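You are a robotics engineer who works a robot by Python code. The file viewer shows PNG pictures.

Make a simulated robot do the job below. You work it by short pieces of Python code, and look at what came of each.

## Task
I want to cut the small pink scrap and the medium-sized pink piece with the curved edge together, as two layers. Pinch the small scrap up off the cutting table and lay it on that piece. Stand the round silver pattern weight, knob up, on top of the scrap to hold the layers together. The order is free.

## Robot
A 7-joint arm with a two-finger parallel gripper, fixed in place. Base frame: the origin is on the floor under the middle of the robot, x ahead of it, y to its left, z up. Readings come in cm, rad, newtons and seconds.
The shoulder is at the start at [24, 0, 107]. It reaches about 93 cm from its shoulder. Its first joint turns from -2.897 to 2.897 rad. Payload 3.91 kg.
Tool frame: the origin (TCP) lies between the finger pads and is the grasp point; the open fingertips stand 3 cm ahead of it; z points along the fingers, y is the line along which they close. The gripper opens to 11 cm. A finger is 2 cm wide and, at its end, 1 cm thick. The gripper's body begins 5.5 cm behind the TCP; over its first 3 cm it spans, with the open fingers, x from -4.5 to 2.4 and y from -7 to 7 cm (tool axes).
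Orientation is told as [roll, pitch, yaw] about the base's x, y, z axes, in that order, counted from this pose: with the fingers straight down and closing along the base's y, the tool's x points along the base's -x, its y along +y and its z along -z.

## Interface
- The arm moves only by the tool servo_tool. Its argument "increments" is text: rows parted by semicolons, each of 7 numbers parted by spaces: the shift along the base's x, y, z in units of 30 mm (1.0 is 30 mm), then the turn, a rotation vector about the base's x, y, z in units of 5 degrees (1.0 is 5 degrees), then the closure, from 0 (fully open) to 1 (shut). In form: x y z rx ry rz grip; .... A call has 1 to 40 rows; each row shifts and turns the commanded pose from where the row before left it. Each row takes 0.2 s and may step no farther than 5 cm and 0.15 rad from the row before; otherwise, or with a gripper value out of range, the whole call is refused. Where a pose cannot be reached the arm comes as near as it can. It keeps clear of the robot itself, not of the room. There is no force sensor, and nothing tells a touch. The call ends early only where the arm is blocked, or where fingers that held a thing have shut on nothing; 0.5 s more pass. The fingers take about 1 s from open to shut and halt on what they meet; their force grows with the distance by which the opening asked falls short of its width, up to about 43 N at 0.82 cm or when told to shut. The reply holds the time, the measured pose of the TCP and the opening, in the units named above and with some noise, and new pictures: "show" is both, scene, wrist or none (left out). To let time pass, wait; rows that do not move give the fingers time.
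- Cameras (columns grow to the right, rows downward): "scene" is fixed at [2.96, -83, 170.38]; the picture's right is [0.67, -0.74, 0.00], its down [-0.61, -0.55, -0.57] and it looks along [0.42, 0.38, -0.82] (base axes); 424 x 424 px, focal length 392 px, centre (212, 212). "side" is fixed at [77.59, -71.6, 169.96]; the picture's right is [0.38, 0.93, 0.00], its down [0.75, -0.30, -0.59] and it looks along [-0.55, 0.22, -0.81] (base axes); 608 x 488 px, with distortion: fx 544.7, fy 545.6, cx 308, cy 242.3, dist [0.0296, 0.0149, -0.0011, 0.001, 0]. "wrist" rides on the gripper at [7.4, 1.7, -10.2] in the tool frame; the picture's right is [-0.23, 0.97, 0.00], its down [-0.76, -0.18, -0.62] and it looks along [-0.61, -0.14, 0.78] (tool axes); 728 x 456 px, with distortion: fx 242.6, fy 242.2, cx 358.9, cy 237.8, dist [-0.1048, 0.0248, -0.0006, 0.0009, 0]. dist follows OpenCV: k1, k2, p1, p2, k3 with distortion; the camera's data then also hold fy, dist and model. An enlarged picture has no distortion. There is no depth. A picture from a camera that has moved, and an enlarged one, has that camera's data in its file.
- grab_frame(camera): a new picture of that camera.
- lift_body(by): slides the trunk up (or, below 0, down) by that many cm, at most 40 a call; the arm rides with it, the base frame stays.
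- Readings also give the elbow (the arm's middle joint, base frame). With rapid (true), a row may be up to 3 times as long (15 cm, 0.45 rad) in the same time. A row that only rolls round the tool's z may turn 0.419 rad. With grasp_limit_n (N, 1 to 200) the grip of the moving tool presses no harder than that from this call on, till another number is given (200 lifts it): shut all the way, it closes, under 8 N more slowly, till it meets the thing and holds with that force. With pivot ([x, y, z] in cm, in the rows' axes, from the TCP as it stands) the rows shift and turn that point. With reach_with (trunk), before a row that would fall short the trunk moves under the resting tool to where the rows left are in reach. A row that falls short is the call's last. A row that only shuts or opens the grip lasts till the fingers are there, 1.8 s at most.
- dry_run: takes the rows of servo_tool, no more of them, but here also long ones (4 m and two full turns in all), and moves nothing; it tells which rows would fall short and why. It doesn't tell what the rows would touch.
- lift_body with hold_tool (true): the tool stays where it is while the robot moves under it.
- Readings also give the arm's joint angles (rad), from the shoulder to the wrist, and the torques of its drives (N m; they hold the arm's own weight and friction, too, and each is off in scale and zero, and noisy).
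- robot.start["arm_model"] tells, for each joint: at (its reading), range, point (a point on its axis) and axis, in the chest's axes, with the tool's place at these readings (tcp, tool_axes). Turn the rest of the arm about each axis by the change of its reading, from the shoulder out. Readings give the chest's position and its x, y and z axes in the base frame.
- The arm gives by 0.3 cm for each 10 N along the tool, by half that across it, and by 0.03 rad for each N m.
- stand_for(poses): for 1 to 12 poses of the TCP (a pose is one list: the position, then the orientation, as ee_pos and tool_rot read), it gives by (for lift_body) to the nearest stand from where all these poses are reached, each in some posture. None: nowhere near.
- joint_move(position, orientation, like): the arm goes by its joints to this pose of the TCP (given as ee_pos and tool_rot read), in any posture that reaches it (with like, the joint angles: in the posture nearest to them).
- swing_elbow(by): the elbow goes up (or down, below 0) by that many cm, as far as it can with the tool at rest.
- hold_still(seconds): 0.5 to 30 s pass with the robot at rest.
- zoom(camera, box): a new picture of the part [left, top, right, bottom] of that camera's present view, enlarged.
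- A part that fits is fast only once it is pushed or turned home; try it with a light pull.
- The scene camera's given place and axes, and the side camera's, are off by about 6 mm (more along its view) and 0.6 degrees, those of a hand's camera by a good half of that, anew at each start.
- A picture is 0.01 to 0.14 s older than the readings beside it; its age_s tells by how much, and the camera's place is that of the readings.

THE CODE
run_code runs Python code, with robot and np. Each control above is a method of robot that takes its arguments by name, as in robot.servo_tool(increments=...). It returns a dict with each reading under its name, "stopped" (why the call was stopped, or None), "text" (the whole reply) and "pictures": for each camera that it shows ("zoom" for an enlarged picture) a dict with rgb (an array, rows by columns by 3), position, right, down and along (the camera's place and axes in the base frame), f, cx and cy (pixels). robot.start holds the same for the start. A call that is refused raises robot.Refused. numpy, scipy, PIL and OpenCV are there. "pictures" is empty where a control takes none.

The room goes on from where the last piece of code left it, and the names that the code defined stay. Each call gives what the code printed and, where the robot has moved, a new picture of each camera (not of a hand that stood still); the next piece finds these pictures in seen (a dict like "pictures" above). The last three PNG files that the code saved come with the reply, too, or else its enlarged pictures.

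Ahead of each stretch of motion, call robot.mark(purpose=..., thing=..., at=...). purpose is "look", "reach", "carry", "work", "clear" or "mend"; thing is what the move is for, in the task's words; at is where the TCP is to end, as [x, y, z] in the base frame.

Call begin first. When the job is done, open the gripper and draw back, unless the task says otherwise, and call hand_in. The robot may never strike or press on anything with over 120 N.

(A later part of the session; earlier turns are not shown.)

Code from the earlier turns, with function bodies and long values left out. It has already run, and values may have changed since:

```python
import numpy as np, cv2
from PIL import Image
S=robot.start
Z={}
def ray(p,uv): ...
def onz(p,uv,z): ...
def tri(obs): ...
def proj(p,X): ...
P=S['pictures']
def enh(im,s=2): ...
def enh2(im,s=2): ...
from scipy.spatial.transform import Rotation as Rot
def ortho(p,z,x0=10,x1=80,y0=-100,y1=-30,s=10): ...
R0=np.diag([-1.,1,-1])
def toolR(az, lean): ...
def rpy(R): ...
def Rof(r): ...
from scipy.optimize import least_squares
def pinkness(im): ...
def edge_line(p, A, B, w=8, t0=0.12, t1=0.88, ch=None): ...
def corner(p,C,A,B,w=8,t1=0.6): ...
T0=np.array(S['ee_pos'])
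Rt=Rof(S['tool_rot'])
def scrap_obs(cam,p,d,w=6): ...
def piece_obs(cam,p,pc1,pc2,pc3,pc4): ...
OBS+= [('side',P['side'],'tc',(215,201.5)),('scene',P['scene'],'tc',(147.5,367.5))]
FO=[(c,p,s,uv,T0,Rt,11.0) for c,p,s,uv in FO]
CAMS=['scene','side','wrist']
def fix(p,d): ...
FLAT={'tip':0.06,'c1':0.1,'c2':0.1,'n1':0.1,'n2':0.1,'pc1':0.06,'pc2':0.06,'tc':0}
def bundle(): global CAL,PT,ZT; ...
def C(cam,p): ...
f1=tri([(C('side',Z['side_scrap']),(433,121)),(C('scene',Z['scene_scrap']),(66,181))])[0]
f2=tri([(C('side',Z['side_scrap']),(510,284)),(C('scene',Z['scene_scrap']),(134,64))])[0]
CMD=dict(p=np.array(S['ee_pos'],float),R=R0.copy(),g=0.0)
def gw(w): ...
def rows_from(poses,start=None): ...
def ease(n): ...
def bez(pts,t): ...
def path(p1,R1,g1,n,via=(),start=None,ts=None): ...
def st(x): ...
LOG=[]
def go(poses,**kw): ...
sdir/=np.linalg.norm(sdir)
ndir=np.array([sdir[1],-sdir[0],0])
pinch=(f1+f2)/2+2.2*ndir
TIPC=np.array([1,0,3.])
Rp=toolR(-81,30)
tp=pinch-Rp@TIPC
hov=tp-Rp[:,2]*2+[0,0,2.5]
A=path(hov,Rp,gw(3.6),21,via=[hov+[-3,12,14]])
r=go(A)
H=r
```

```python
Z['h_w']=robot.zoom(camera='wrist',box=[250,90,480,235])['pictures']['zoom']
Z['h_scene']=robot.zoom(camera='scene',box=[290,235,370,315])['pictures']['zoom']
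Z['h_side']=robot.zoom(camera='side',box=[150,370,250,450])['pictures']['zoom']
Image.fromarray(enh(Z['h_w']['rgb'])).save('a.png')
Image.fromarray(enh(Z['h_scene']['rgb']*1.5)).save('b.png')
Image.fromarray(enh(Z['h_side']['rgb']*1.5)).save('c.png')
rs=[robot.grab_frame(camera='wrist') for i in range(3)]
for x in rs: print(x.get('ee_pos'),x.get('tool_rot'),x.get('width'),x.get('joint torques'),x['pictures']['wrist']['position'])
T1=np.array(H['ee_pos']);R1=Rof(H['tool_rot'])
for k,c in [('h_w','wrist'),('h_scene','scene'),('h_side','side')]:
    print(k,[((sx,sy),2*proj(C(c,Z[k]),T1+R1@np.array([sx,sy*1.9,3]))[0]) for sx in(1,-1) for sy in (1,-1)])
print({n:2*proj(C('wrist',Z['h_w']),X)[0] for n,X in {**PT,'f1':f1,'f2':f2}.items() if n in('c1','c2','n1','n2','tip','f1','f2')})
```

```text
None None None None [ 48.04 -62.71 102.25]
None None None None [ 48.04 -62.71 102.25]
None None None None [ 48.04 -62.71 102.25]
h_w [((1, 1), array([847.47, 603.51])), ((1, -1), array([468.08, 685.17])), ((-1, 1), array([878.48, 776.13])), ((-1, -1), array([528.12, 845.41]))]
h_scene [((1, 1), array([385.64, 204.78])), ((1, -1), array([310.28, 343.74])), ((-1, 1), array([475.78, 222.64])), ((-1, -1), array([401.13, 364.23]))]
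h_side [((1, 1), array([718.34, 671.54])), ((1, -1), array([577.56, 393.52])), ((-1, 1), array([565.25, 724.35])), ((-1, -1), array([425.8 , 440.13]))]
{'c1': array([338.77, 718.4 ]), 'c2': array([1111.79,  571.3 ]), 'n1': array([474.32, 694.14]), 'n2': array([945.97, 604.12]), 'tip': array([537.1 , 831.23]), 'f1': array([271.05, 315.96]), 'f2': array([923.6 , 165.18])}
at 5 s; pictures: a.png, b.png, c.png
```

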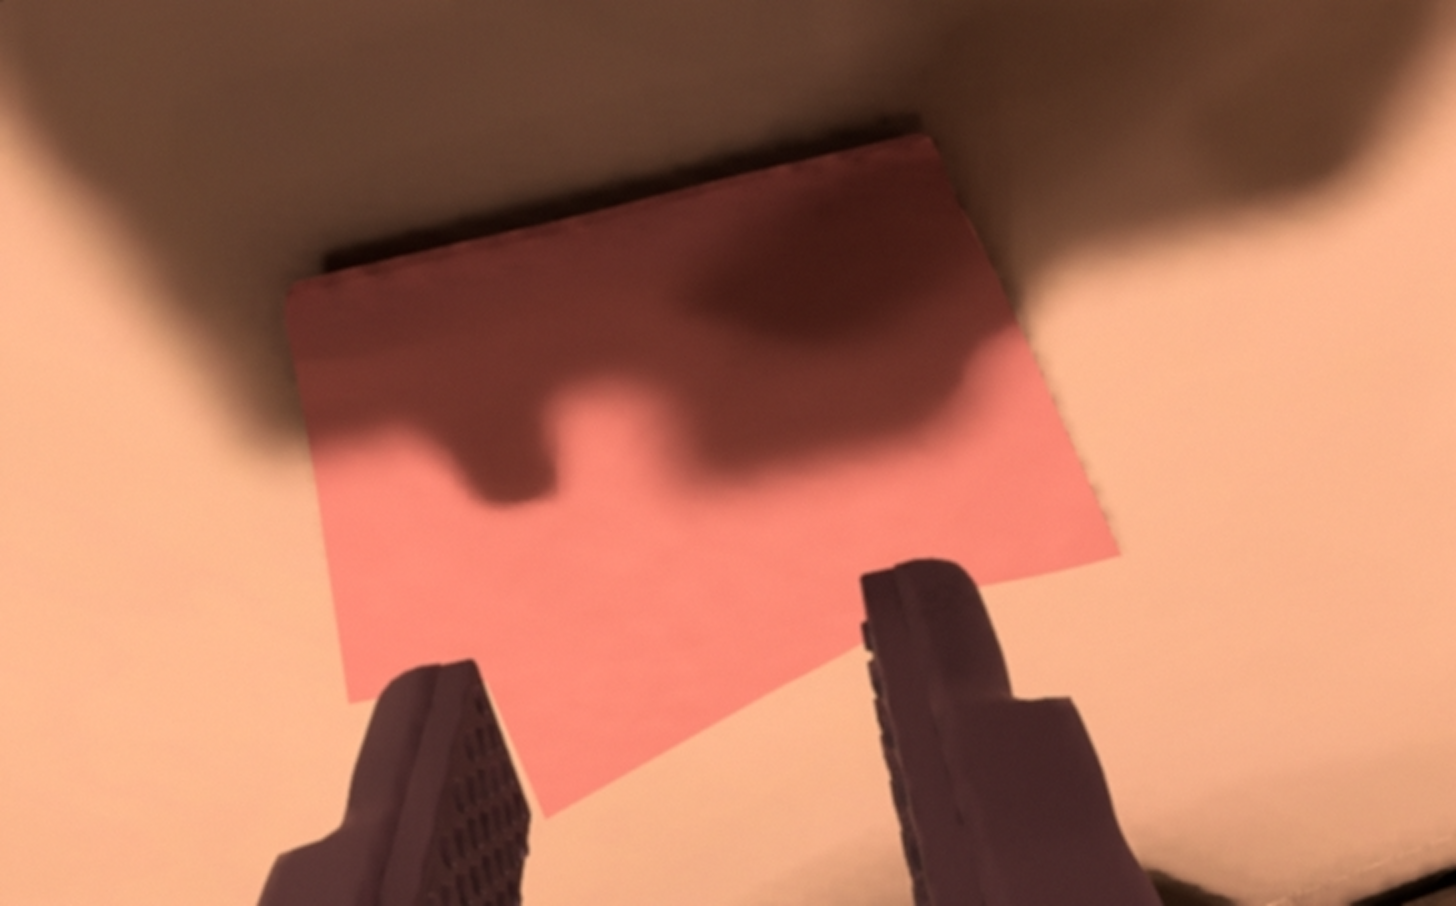

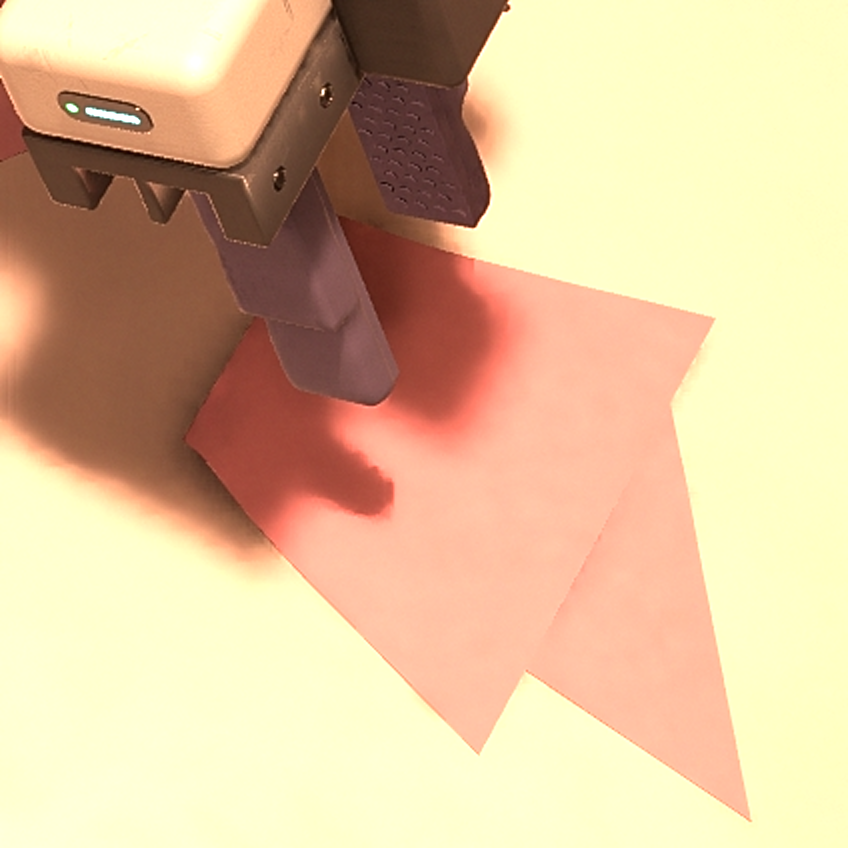

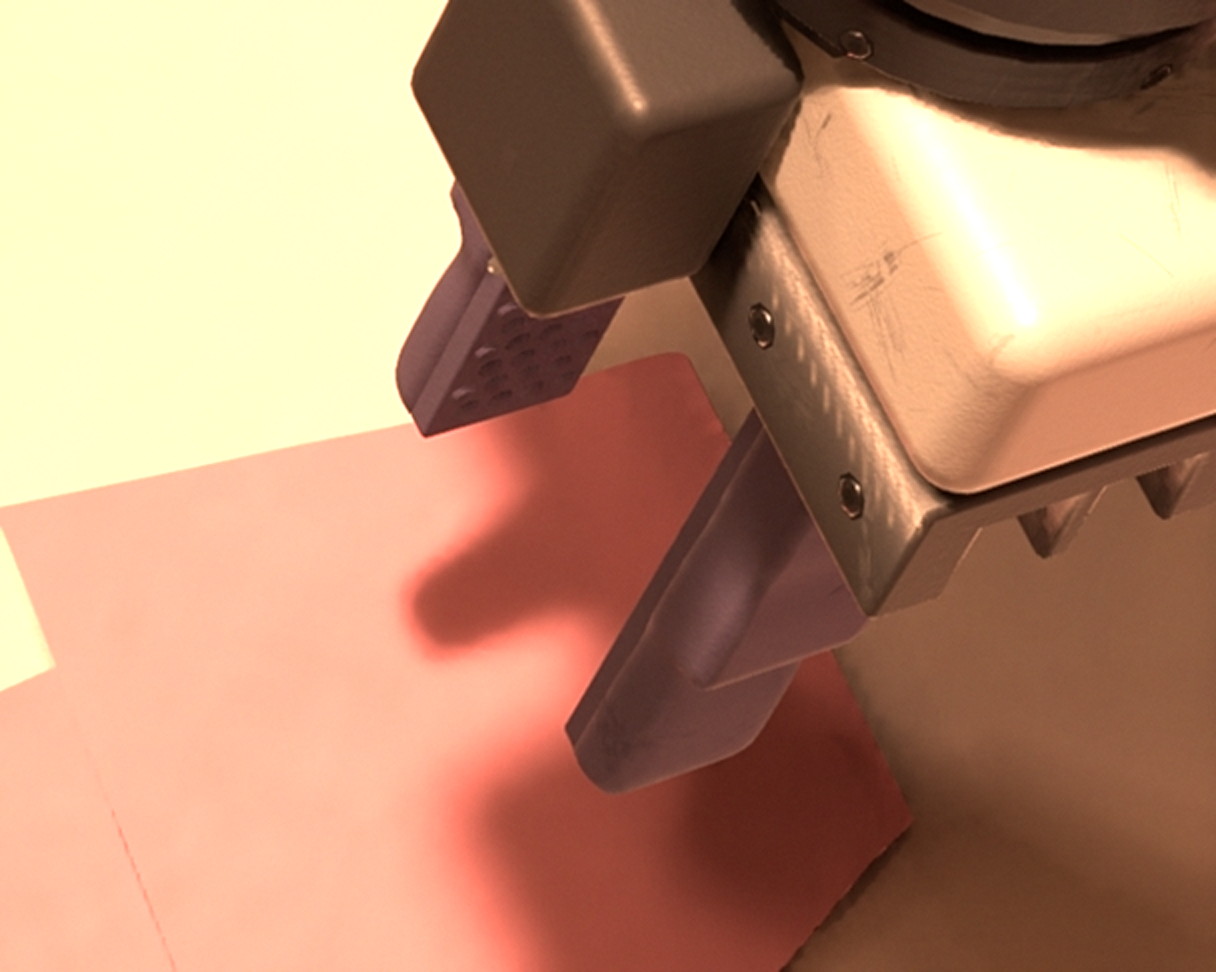

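```python
h=lambda u,v:(u/2-.25,v/2-.25)
FO+=[('scene',Z['h_scene'],(1,1),h(384,210),T1,R1,3.65),('scene',Z['h_scene'],(-1,1),h(474,228),T1,R1,3.65),('scene',Z['h_scene'],(-1,-1),h(399,371),T1,R1,3.65),
('side',Z['h_side'],(1,-1),h(572,392),T1,R1,3.65),('side',Z['h_side'],(-1,-1),h(424,438),T1,R1,3.65),('side',Z['h_side'],(-1,1),h(564,727),T1,R1,3.65),
('wrist',Z['h_w'],(1,1),h(860,575),T1,R1,3.65),('wrist',Z['h_w'],(1,-1),h(475,658),T1,R1,3.65),('wrist',Z['h_w'],(-1,-1),h(532,818),T1,R1,3.65)]
OBS+=[('wrist',Z['h_w'],'c1',h(348,703)),('wrist',Z['h_w'],'c2',h(1122,554)),('wrist',Z['h_w'],'tip',h(546,819))]
bundle()
for s,u,v in [((-1,1),h(474,228),h(564,727)),((-1,-1),h(399,371),h(424,438))]:
    print(tri([(C('scene',Z['h_scene']),u),(C('side',Z['h_side']),v)]),T1+R1@np.array([s[0],s[1]*1.92,3]))
f1=tri([(C('side',Z['side_scrap']),(433,121)),(C('scene',Z['scene_scrap']),(66,181)),(C('wrist',Z['h_w']),h(286,292))]);f2=tri([(C('side',Z['side_scrap']),(510,284)),(C('scene',Z['scene_scrap']),(134,64)),(C('wrist',Z['h_w']),h(932,138))])
print(f1,f2);f1=f1[0];f2=f2[0]
print(H['text'])
```

```text
rms 0.7043052819760992 max 2.6562128081983776 ZT 89.69513319732346 +- 0.04905444085178389 hw 0.0826461602898359
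scene [ 0.22 -0.33 -0.54] [-0.54 -0.02  0.04]
side [ 0.18 -0.27 -0.23] [-0.11  0.34  0.06]
wrist [-0.11 -0.12  0.62] [0.07 0.39 0.16]
c1 [ 43.33 -82.42  89.75]
c2 [ 55.21 -80.93  89.78]
knob [ 24.39 -60.47  94.05]
n1 [ 45.5  -82.17  89.79]
n2 [ 52.77 -81.26  89.8 ]
pc1 [ 40.21 -42.03  89.77]
pc2 [ 63.09 -37.24  89.79]
tc [  7.69 -61.73  89.7 ]
tip [ 45.81 -87.24  89.75]
(array([ 50.39, -76.35,  94.91]), [0.013080978098487126, 0.013080978098526137]) [ 50.34 -76.38  95.07]
(array([ 46.59, -76.97,  94.94]), [0.0008600180313481977, 0.0008600180313058189]) [ 46.55 -76.99  95.07]
(array([ 44.83, -74.13,  90.08]), [0.06328103919913956, 0.06176118189946344, 0.01645884865798737]) (array([ 51.41, -73.22,  90.09]), [0.010645800718359997, 0.04248883765676146, 0.04559546831556709])
time_s: 4.7
ee_pos: [48.07, -74.35, 97.17]
tool_rot: [-0.001, -0.523, -1.41]
width: 3.67
joint angles: [0.803, 1.651, 1.47, 0.859, 1.712, 1.196, 2.868]
joint torques: [-0.11, 25.46, -7.18, 0.4, 0.2, -0.61, -0.06]
elbow: [46.4, -28.22, 110.33]
joints allow a turn about the tool's z of: [0.0, -5.934]
trunk travel left (down, up): [-58.5, 9.8]
chest position: [14.06, -0.07, 107.13]
chest axes: [[1.0, 0.0, 0.0], [0.0, 1.0, 0.0], [0.0, 0.0, 1.0]]
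at 5 s; pictures: none, as the robot has not moved
```

```python
ZT=89.75
pinch=(f1+f2)/2+2.2*ndir;pinch[2]=ZT-0.15
tp=pinch-Rp@TIPC
B=path(tp,Rp,gw(3.6),7,via=[tp+[0,0,1.5]])
print(robot.dry_run(increments=rows_from(B))['text'])
robot.mark(purpose='reach',thing='small pink scrap',at=[float(v) for v in tp])
r=go(B)
def look(wbox=[250,130,480,275],sbox=[290,235,370,315],dbox=[110,370,250,488],gain=1.3):
    L={}
    for n,c,b in zip('abc',['wrist','scene','side'],[wbox,sbox,dbox]):
        L[c]=robot.zoom(camera=c,box=[int(v) for v in b])['pictures']['zoom']
        Image.fromarray(enh(L[c]['rgb']*gain)).save(n+'.png')
    return L
L1=look()
```

```text
every row is in reach
stopped None t 6.5 pos [48.38, -75.12, 93.32] err [0.07 0.11 0.62] rot [0.001, -0.528, -1.409] roterr [-0.24 -0.09  0.3 ] w 3.39
 q [0.829, 1.597, 1.494, 0.813, 1.733, 1.131, 2.887] tau [0.39, 20.63, -5.43, -0.02, -0.07, 0.03, -0.04] elbow [45.71, -28.87, 108.21] chest [14.03, -0.03, 107.14]
at 7 s; pictures: scene, wrist, side, a.png, b.png, c.png
```

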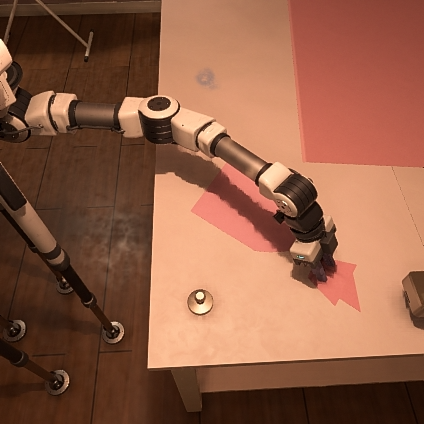

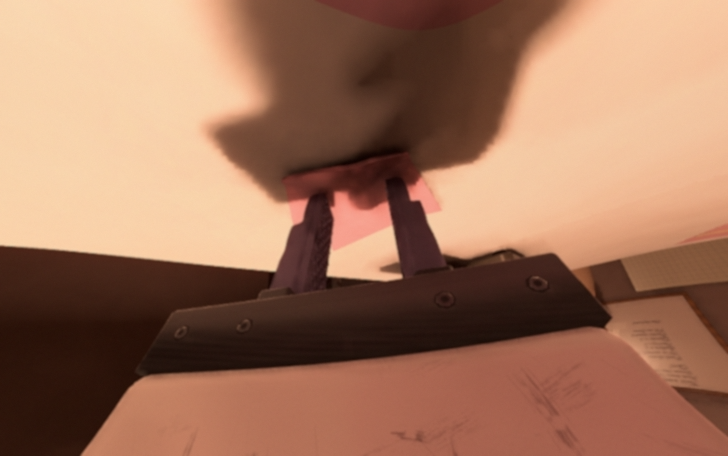

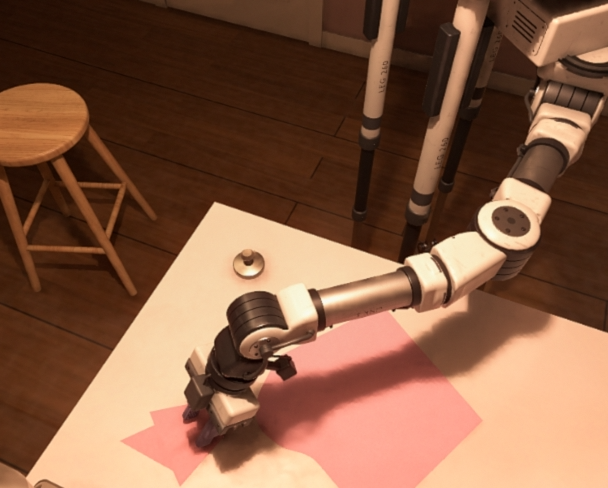

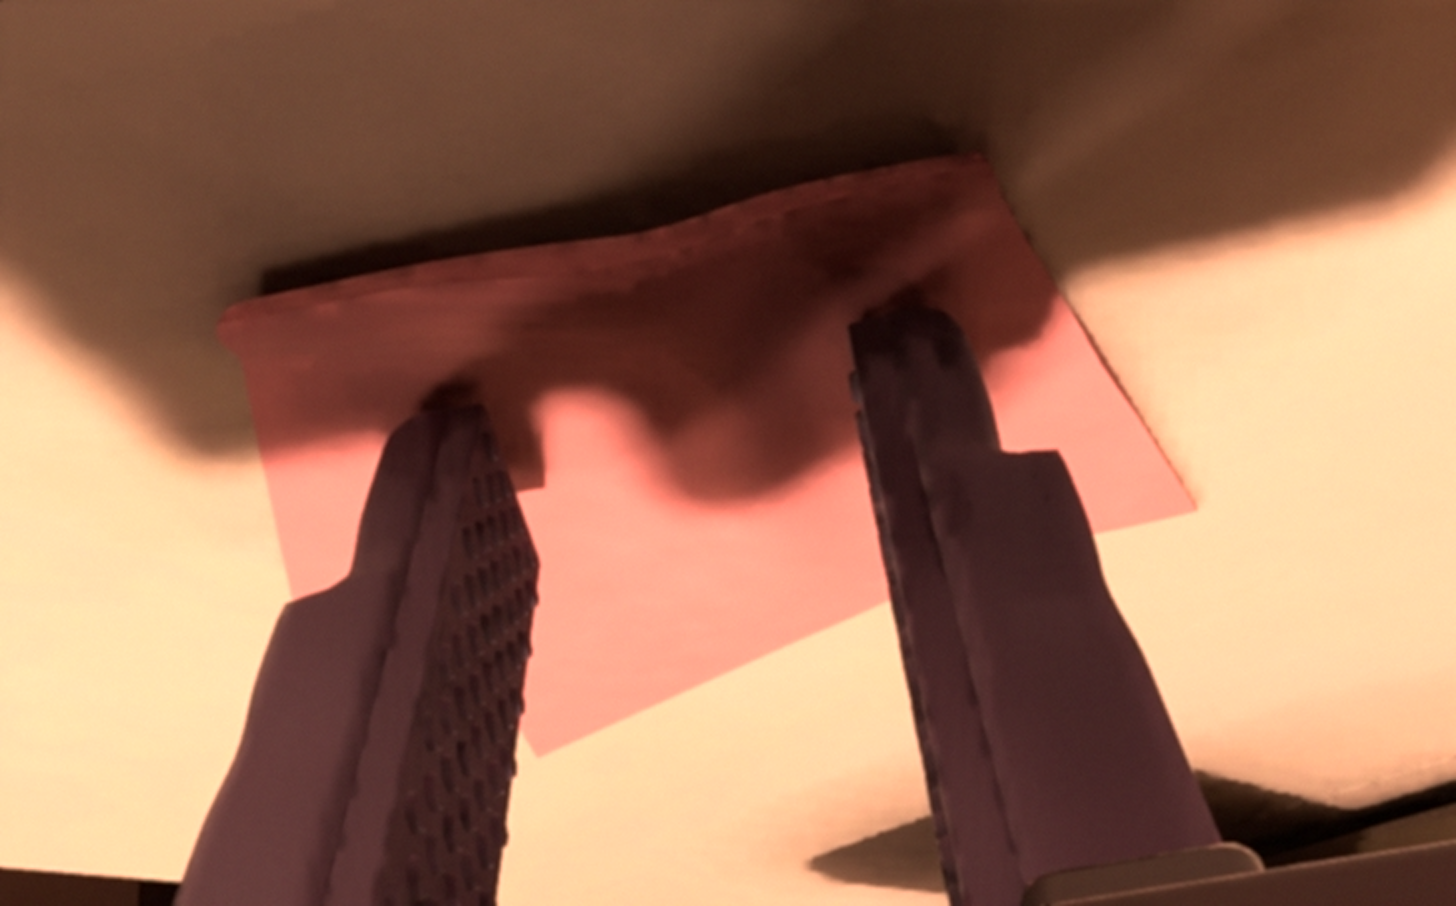

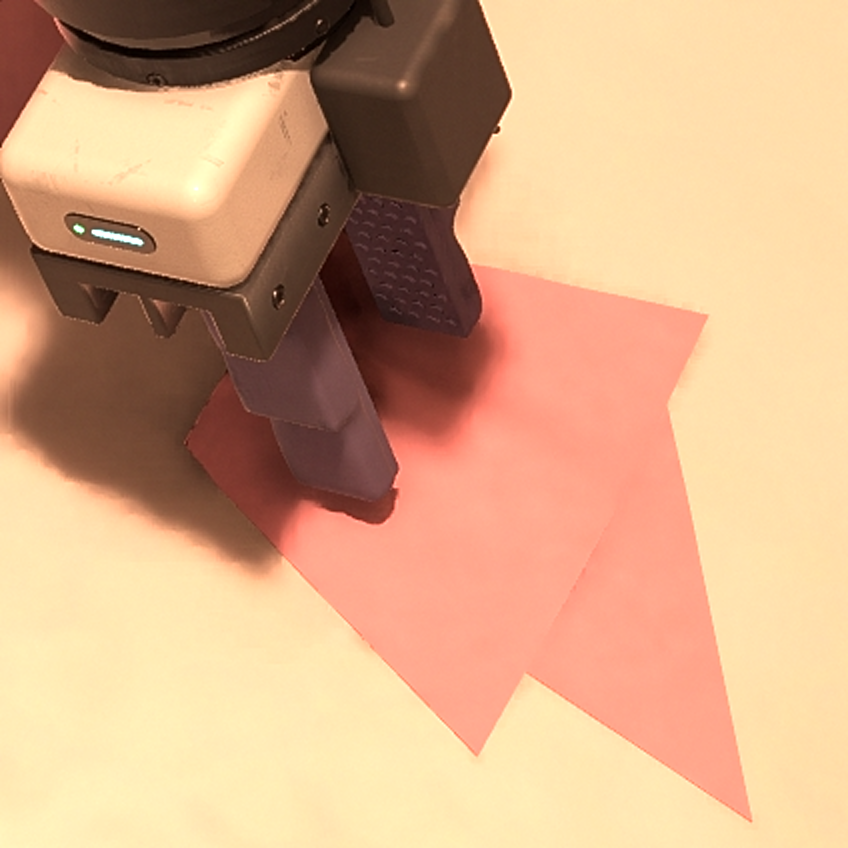

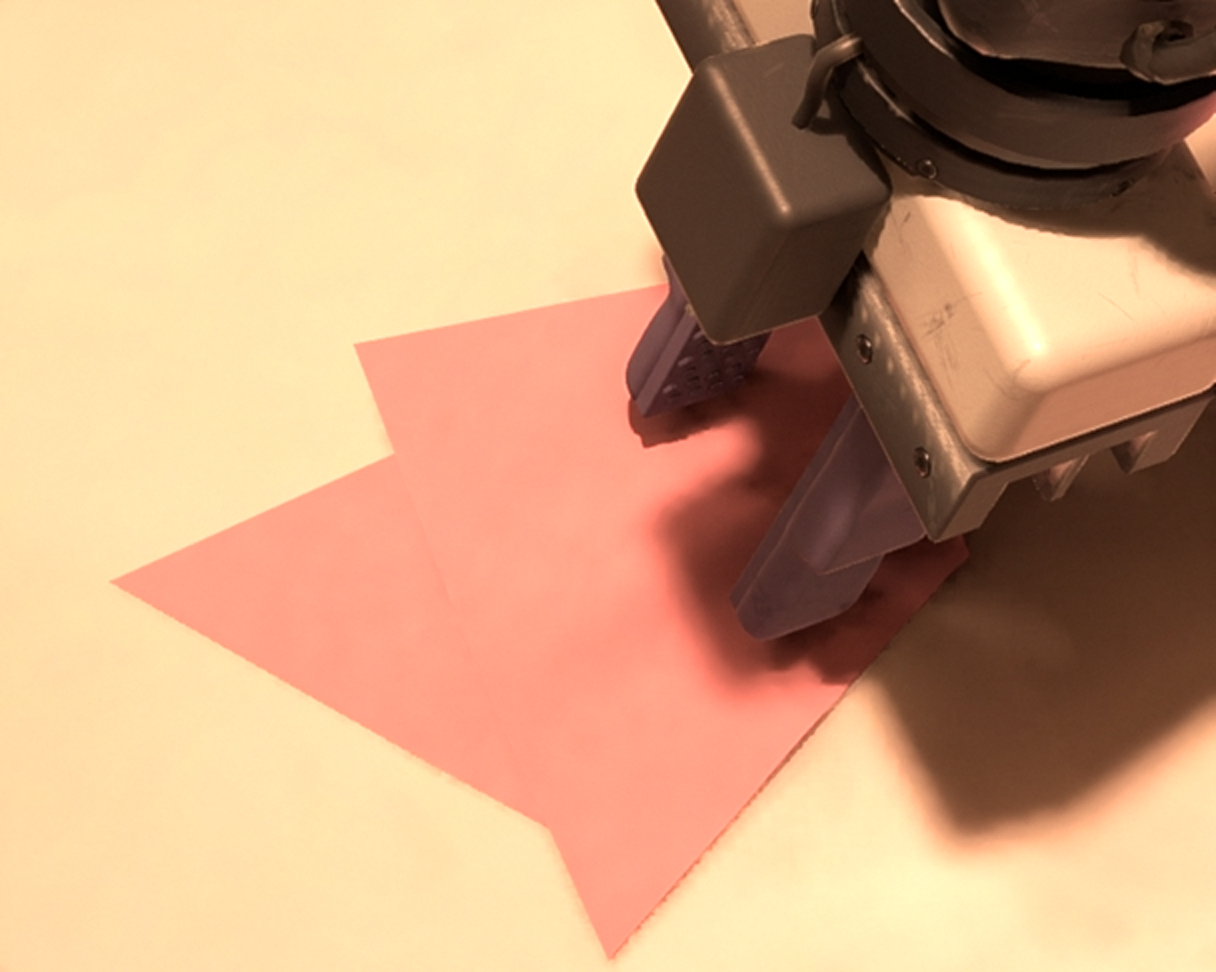

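```python
robot.mark(purpose='reach',thing='small pink scrap',at=[float(v) for v in tp])
r=go(path(tp+[0,0,0.1],Rp,1.0,5,ts=[.2,.4,.6,.8,1,1]))
L2=look()
```

```text
stopped None t 8.9 pos [48.4, -75.14, 93.32] err [0.09 0.09 0.52] rot [0.001, -0.53, -1.415] roterr [-0.35 -0.11 -0.04] w 0.24
 q [0.827, 1.597, 1.494, 0.815, 1.731, 1.129, 2.89] tau [0.45, 22.04, -5.27, 0.45, -0.03, -0.1, -0.07] elbow [45.83, -28.89, 108.34] chest [14.03, -0.04, 107.14]
at 9 s; pictures: scene, wrist, side, a.png, b.png, c.png
```

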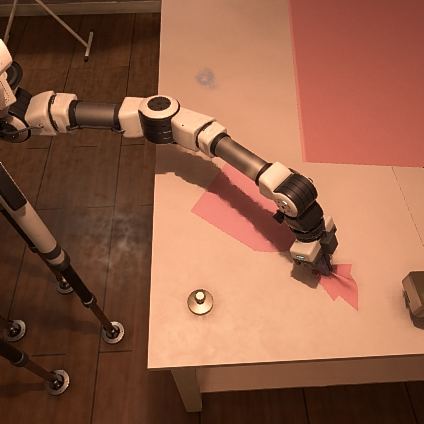

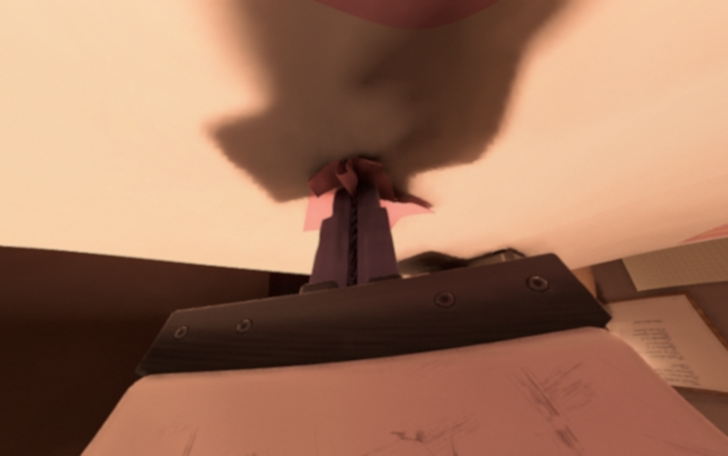

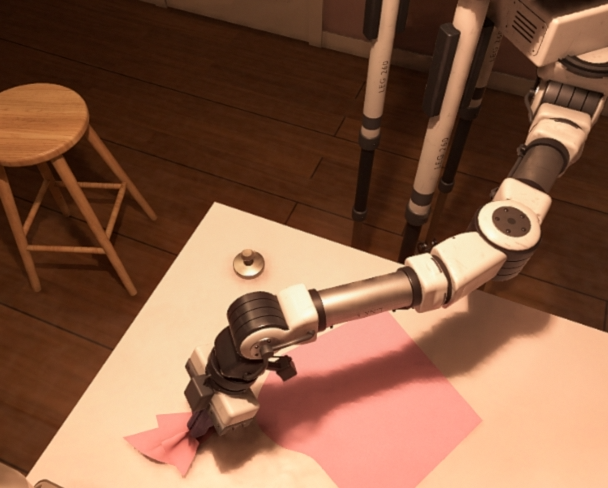

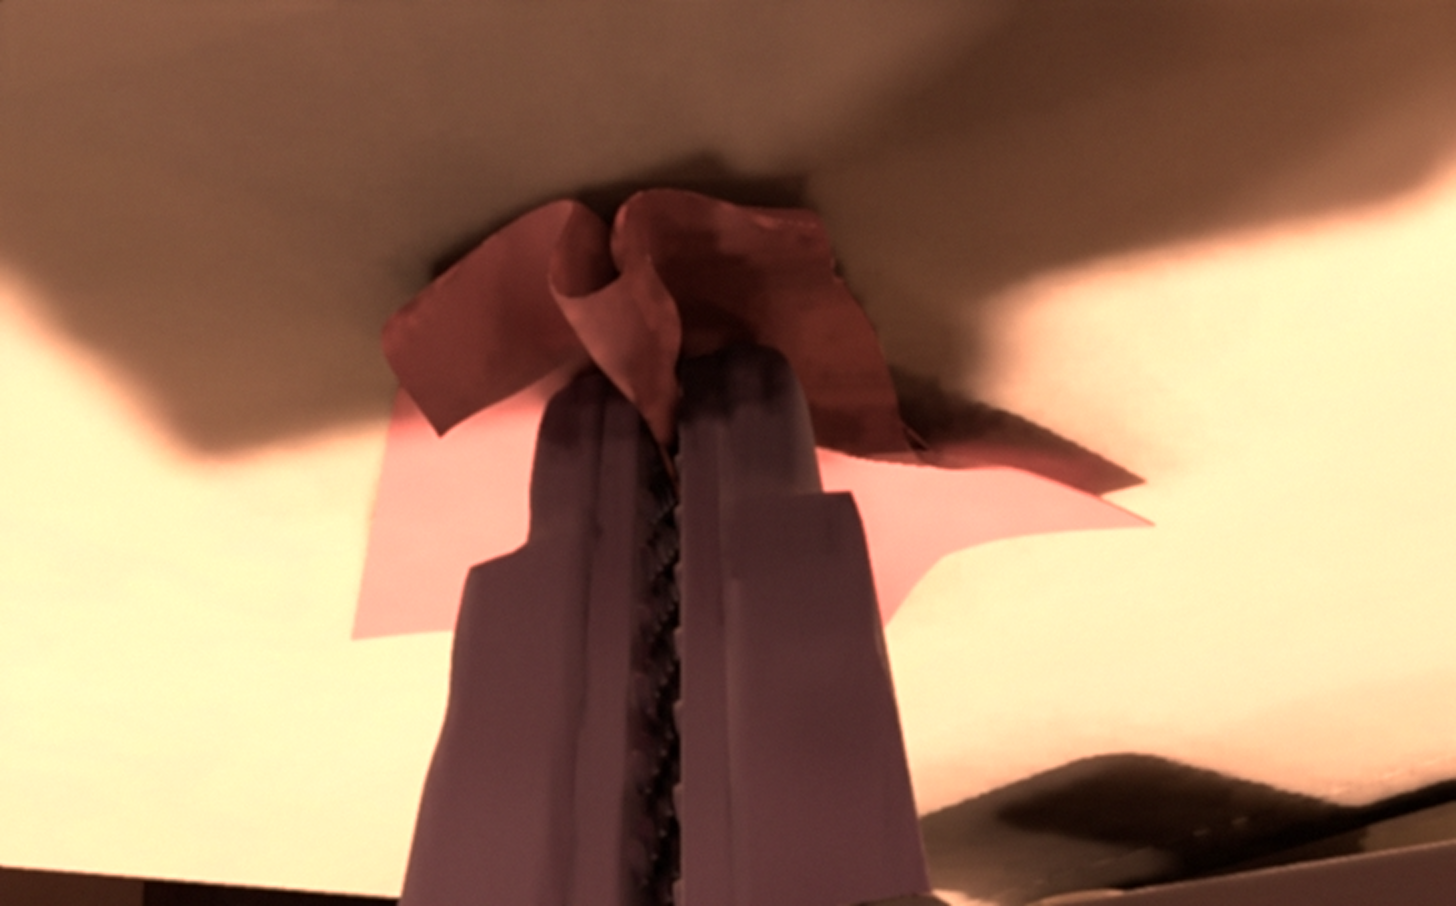

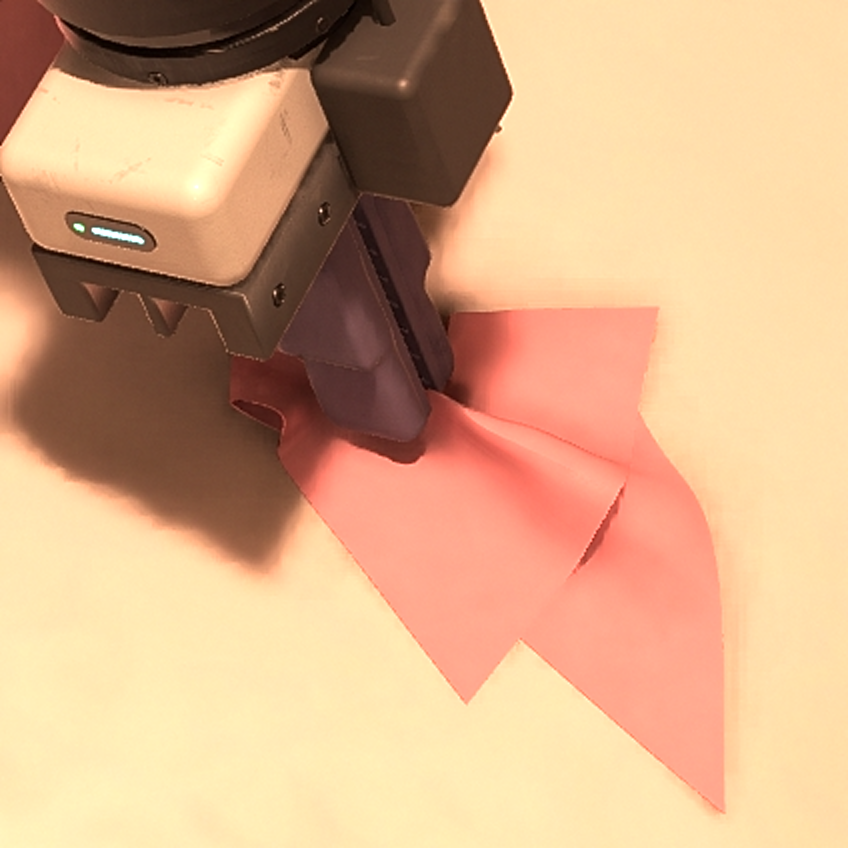

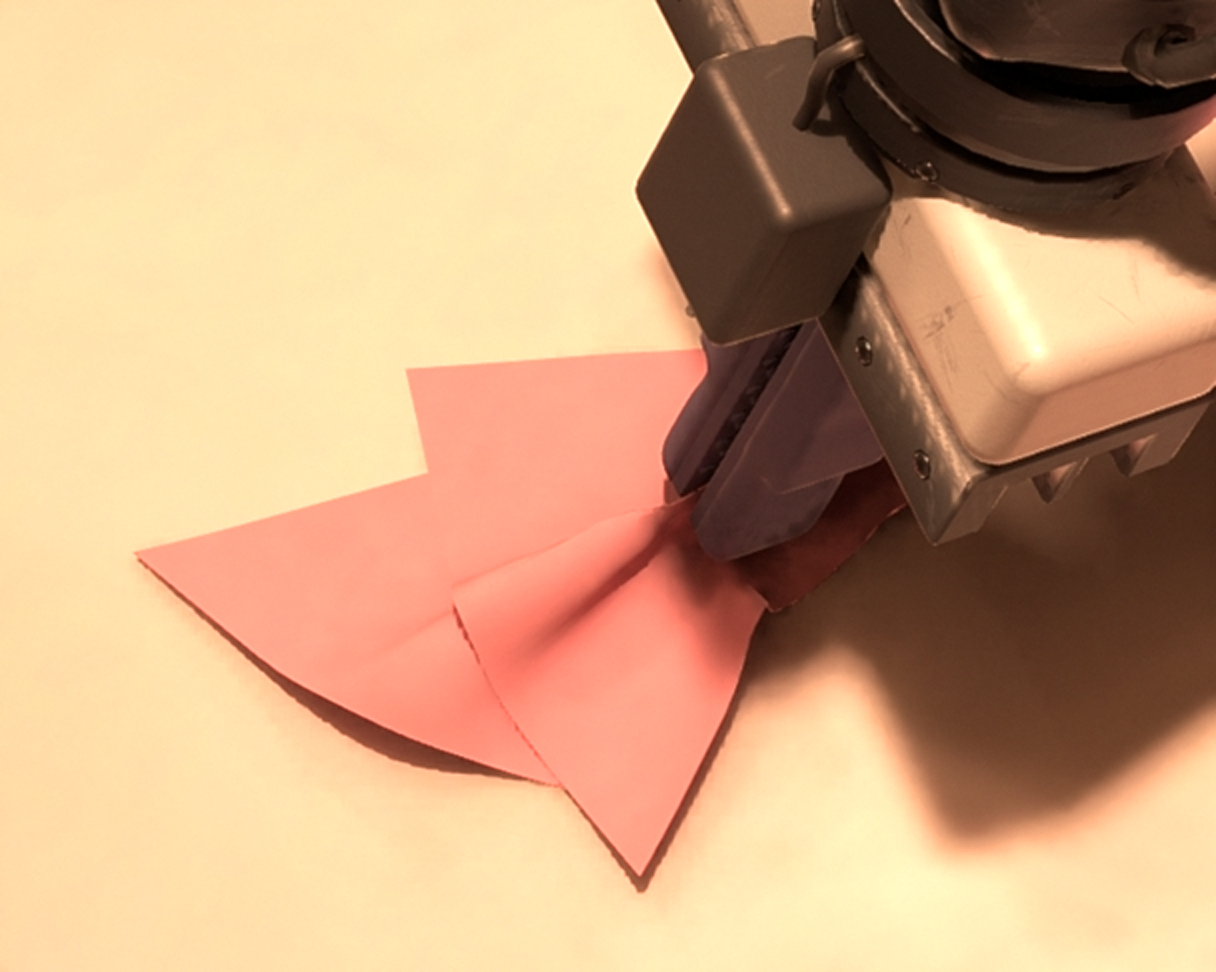

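```python
Rc=toolR(-73,30)
up=np.array([53.5,-63.5,90.1+13.5])-Rc@TIPC
A=path(up,Rc,1.0,16,via=[CMD['p']+[0,0.5,9],CMD['p']+[1,3,14.5]])
d=robot.dry_run(increments=rows_from(A));print(d['text'])
if 'every row is in reach' in d['text']:
    robot.mark(purpose='carry',thing='small pink scrap',at=[float(v) for v in up])
    r=go(A)
    def box(cam,X,hw):
        u=proj(C(cam,P[cam]),X)[0];Hh,W=P[cam]['rgb'].shape[:2]
        u=np.clip(u,[hw,hw],[W-hw,Hh-hw]);return [u[0]-hw,u[1]-hw,u[0]+hw,u[1]+hw]
    X=[53.5,-67,98]
    L3=look([200,60,520,260],box('scene',X,50),box('side',X,70))
```

```text
every row is in reach
stopped None t 12.5 pos [53.42, -62.78, 106.82] err [0.11 0.11 0.12] rot [0.004, -0.521, -1.275] roterr [ 0.2  -0.15  0.06] w 0.23
 q [0.449, 1.782, 1.372, 1.288, 1.67, 1.36, 2.642] tau [-0.61, 22.4, -8.58, -0.56, 0.38, -0.42, -0.11] elbow [54.06, -18.35, 115.38] chest [14.06, 0.01, 106.87]
at 13 s; pictures: scene, wrist, side, a.png, b.png, c.png
```

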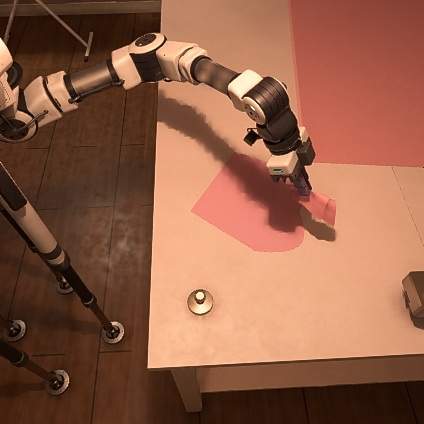

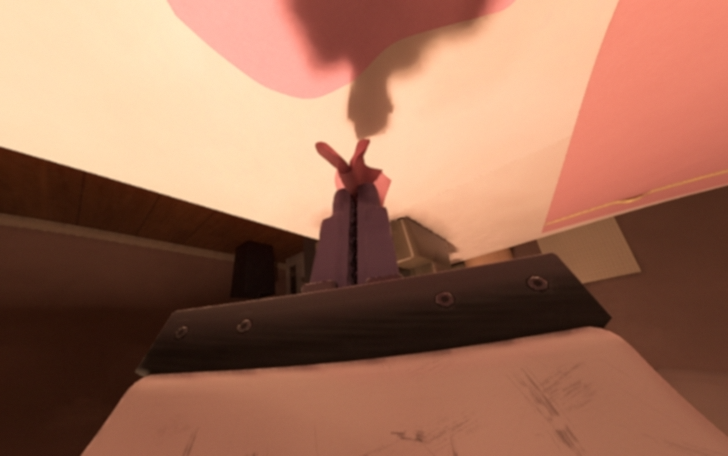

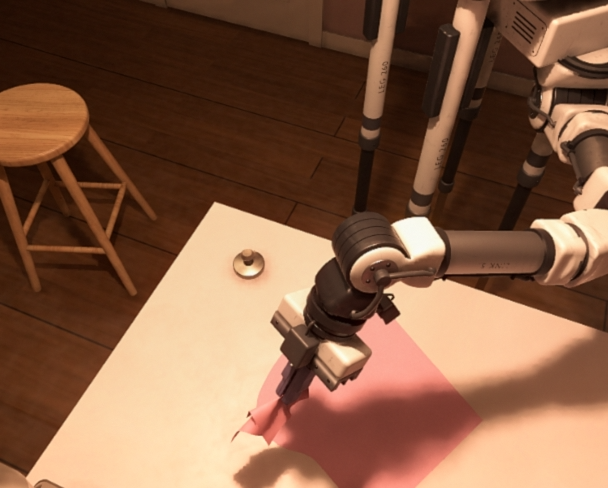

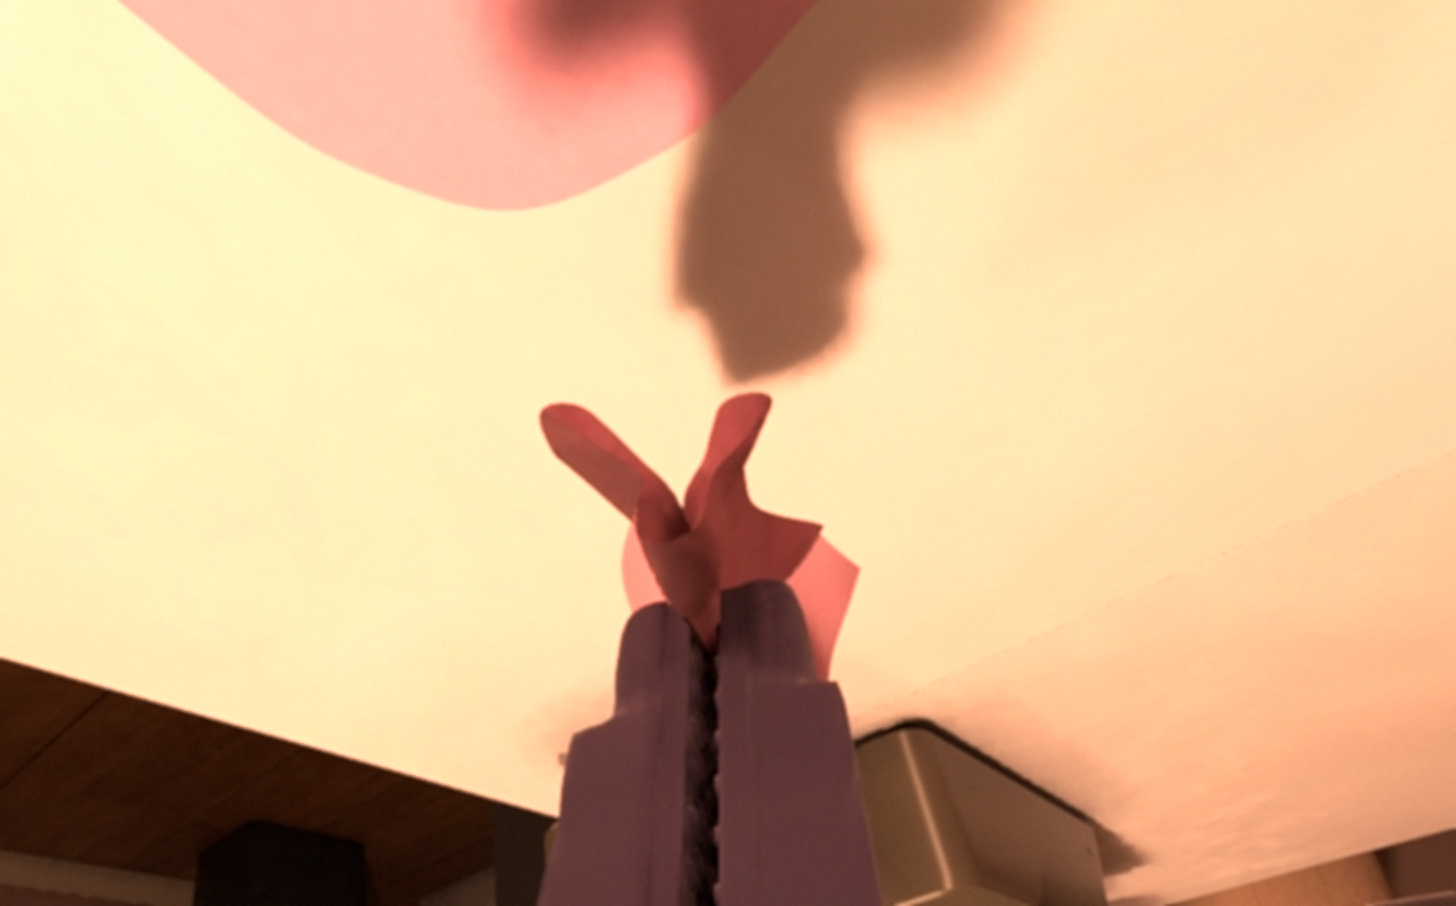

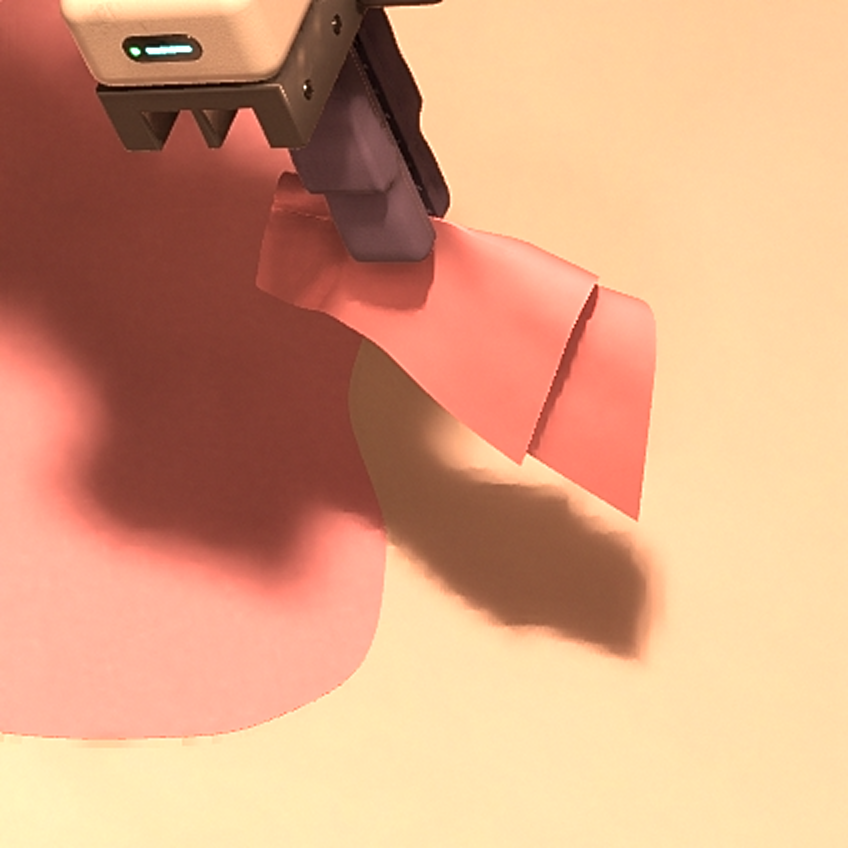

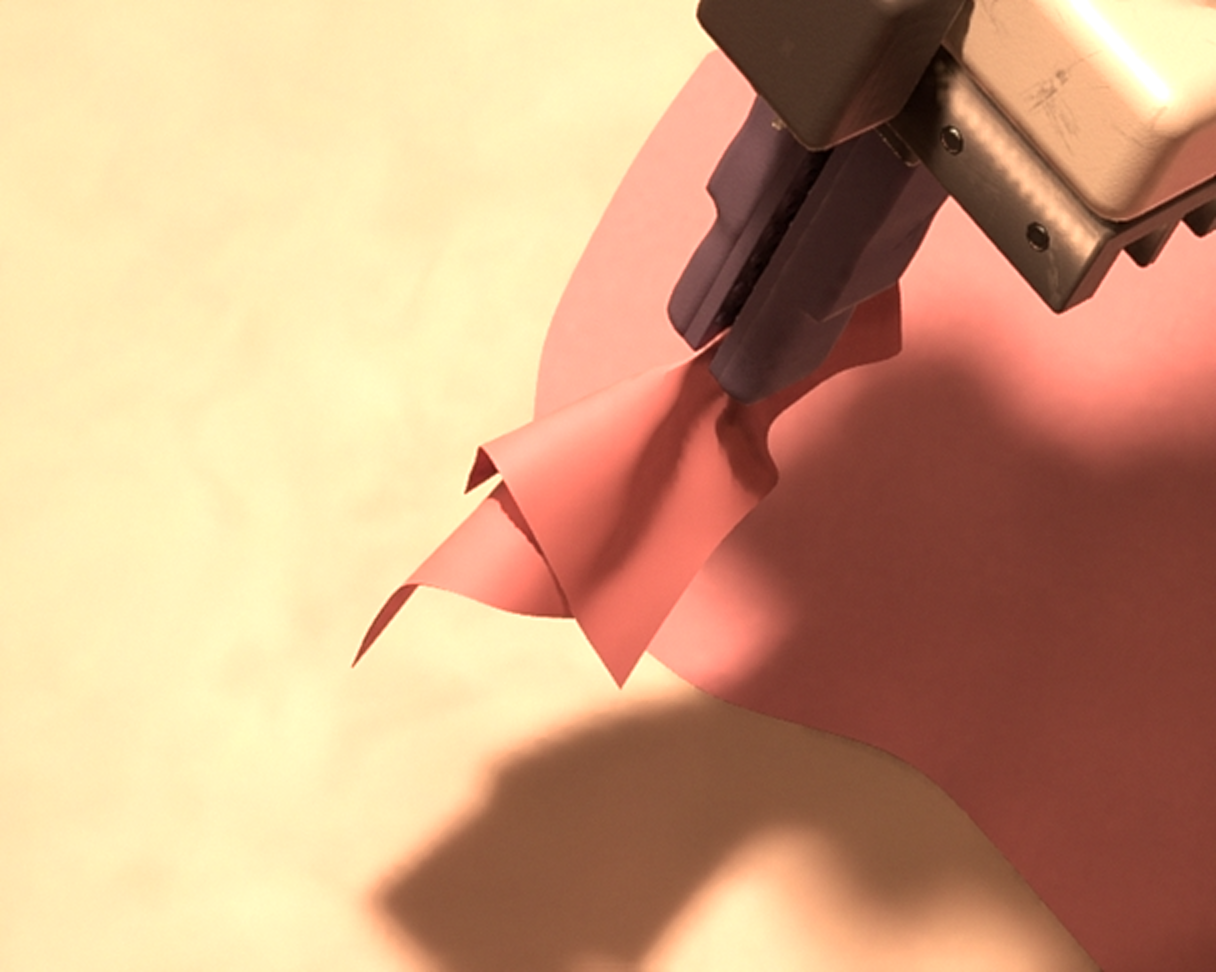

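```python
sc,sd_=C('scene',L3['scene']),C('side',L3['side'])
cc=np.array(r['ee_pos'])+Rc@TIPC
n_=np.array([np.cos(np.radians(-73)),np.sin(np.radians(-73)),0]);s_=Rc[:,1]
for n,u,v in [('tip',(638,521),(352,667)),('c1',(521,464),(465,494)),('ridge',(598,278),(484,447)),('ridge2',(652,308),(412,584))]:
    X,e=tri([(sc,h(*u)),(sd_,h(*v))]);print(n,X,e,'s,n,z',np.array([(X-cc)@s_,(X-cc)@n_,X[2]-cc[2]]))
for u in [(860,570),(822,525)]:
    X,e=tri([(C('wrist',L3['wrist']),h(*u)),(sd_,h(621,688))]);print('c2',X,e,np.array([(X-cc)@s_,(X-cc)@n_,X[2]-cc[2]]))
pp=C('scene',Z['scene_piece']);m=(pinkness(pp['rgb'])>0.38).astype(np.uint8)
cs,_=cv2.findContours(m,cv2.RETR_EXTERNAL,cv2.CHAIN_APPROX_NONE);c=max(cs,key=cv2.contourArea)
PIECE=np.array([onz(pp,u,89.8)[:2] for u in cv2.approxPolyDP(c,1.5,True)[:,0]],np.float32);M=cv2.moments(PIECE);print(PIECE,M['m00'],M['m10']/M['m00'],M['m01']/M['m00'])
```

```text
tip [ 54.76 -72.54  97.99] [0.007321305436920735, 0.007321305436917117] s,n,z [-1.57  9.09 -5.73]
c1 [ 53.07 -69.63  99.62] [0.007036582754287055, 0.007036582754300792] s,n,z [-2.34  5.81 -4.1 ]
ridge [ 54.56 -69.21 105.78] [0.02277562457609654, 0.02277562457609794] s,n,z [-0.79  5.85  2.06]
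ridge2 [ 55.79 -70.73 104.41] [0.35329260327283346, 0.3532926032728187] s,n,z [-0.06  7.67  0.69]
c2 [ 57.54 -68.18  99.95] [0.022411453277506505, 0.022411453277536058] [ 2.36  5.73 -3.77]
c2 [ 57.07 -68.18  98.74] [0.15204614441348668, 0.15204614441347408] [ 1.91  5.6  -4.98]
[[ 40.41 -42.11]
 [ 42.31 -61.12]
 [ 44.   -63.51]
 [ 47.32 -66.8 ]
 [ 48.81 -67.53]
 [ 50.48 -68.05]
 [ 52.25 -67.86]
 [ 55.38 -66.08]
 [ 57.79 -63.13]
 [ 59.11 -62.21]
 [ 66.95 -59.45]
 [ 67.79 -58.25]
 [ 68.8  -55.32]
 [ 63.02 -37.36]] 618.7841305000256 53.8963405207276 -52.127980719135124
at 13 s; pictures: none, as the robot has not moved
```

```python
Rl=toolR(-73,40)
endc=np.array([51.0,-47.5,90.55]);endp=endc-Rl@TIPC
mid=endp+n_*3.2+[0,0,1.3]
A=path(mid,Rl,1.0,16,via=[mid+n_*7+[0,0,3.0]])
B=path(endp,Rl,1.0,6,start=st(A[-1]))
d=robot.dry_run(increments=rows_from(A+B));print(d['text'])
for p_,R_,g in A: print(p_+R_@TIPC)
if 'every row is in reach' in d['text']:
    robot.mark(purpose='carry',thing='small pink scrap',at=[float(v) for v in endp])
    r=go(A)
    X=[53,-54,91]
    L4=look([230,110,490,270],box('scene',X,45),box('side',X,65),1.6)
```

```text
every row is in reach
[ 53.51 -63.35 103.4 ]
[ 53.53 -62.94 102.85]
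[ 53.55 -62.3  102.02]
[ 53.57 -61.47 100.98]
[ 53.56 -60.49  99.81]
[ 53.52 -59.4   98.59]
[ 53.44 -58.23  97.38]
[ 53.31 -57.02  96.24]
[ 53.15 -55.81  95.19]
[ 52.95 -54.65  94.28]
[ 52.72 -53.55  93.51]
[ 52.49 -52.58  92.9 ]
[ 52.28 -51.75  92.44]
[ 52.1  -51.11  92.11]
[ 51.98 -50.71  91.92]
[ 51.94 -50.56  91.85]
stopped None t 16.6 pos [51.64, -49.36, 94.85] err [0.04 0.09 0.06] rot [0.001, -0.702, -1.277] roterr [-0.2  -0.11 -0.13] w 0.23
 q [-0.021, 1.587, 1.484, 2.035, 2.018, 1.14, 2.306] tau [0.3, 15.76, -9.58, -0.49, 0.52, -0.57, -0.03] elbow [60.2, -2.72, 107.93] chest [14.06, 0.01, 106.89]
at 17 s; pictures: scene, wrist, side, a.png, b.png, c.png
```

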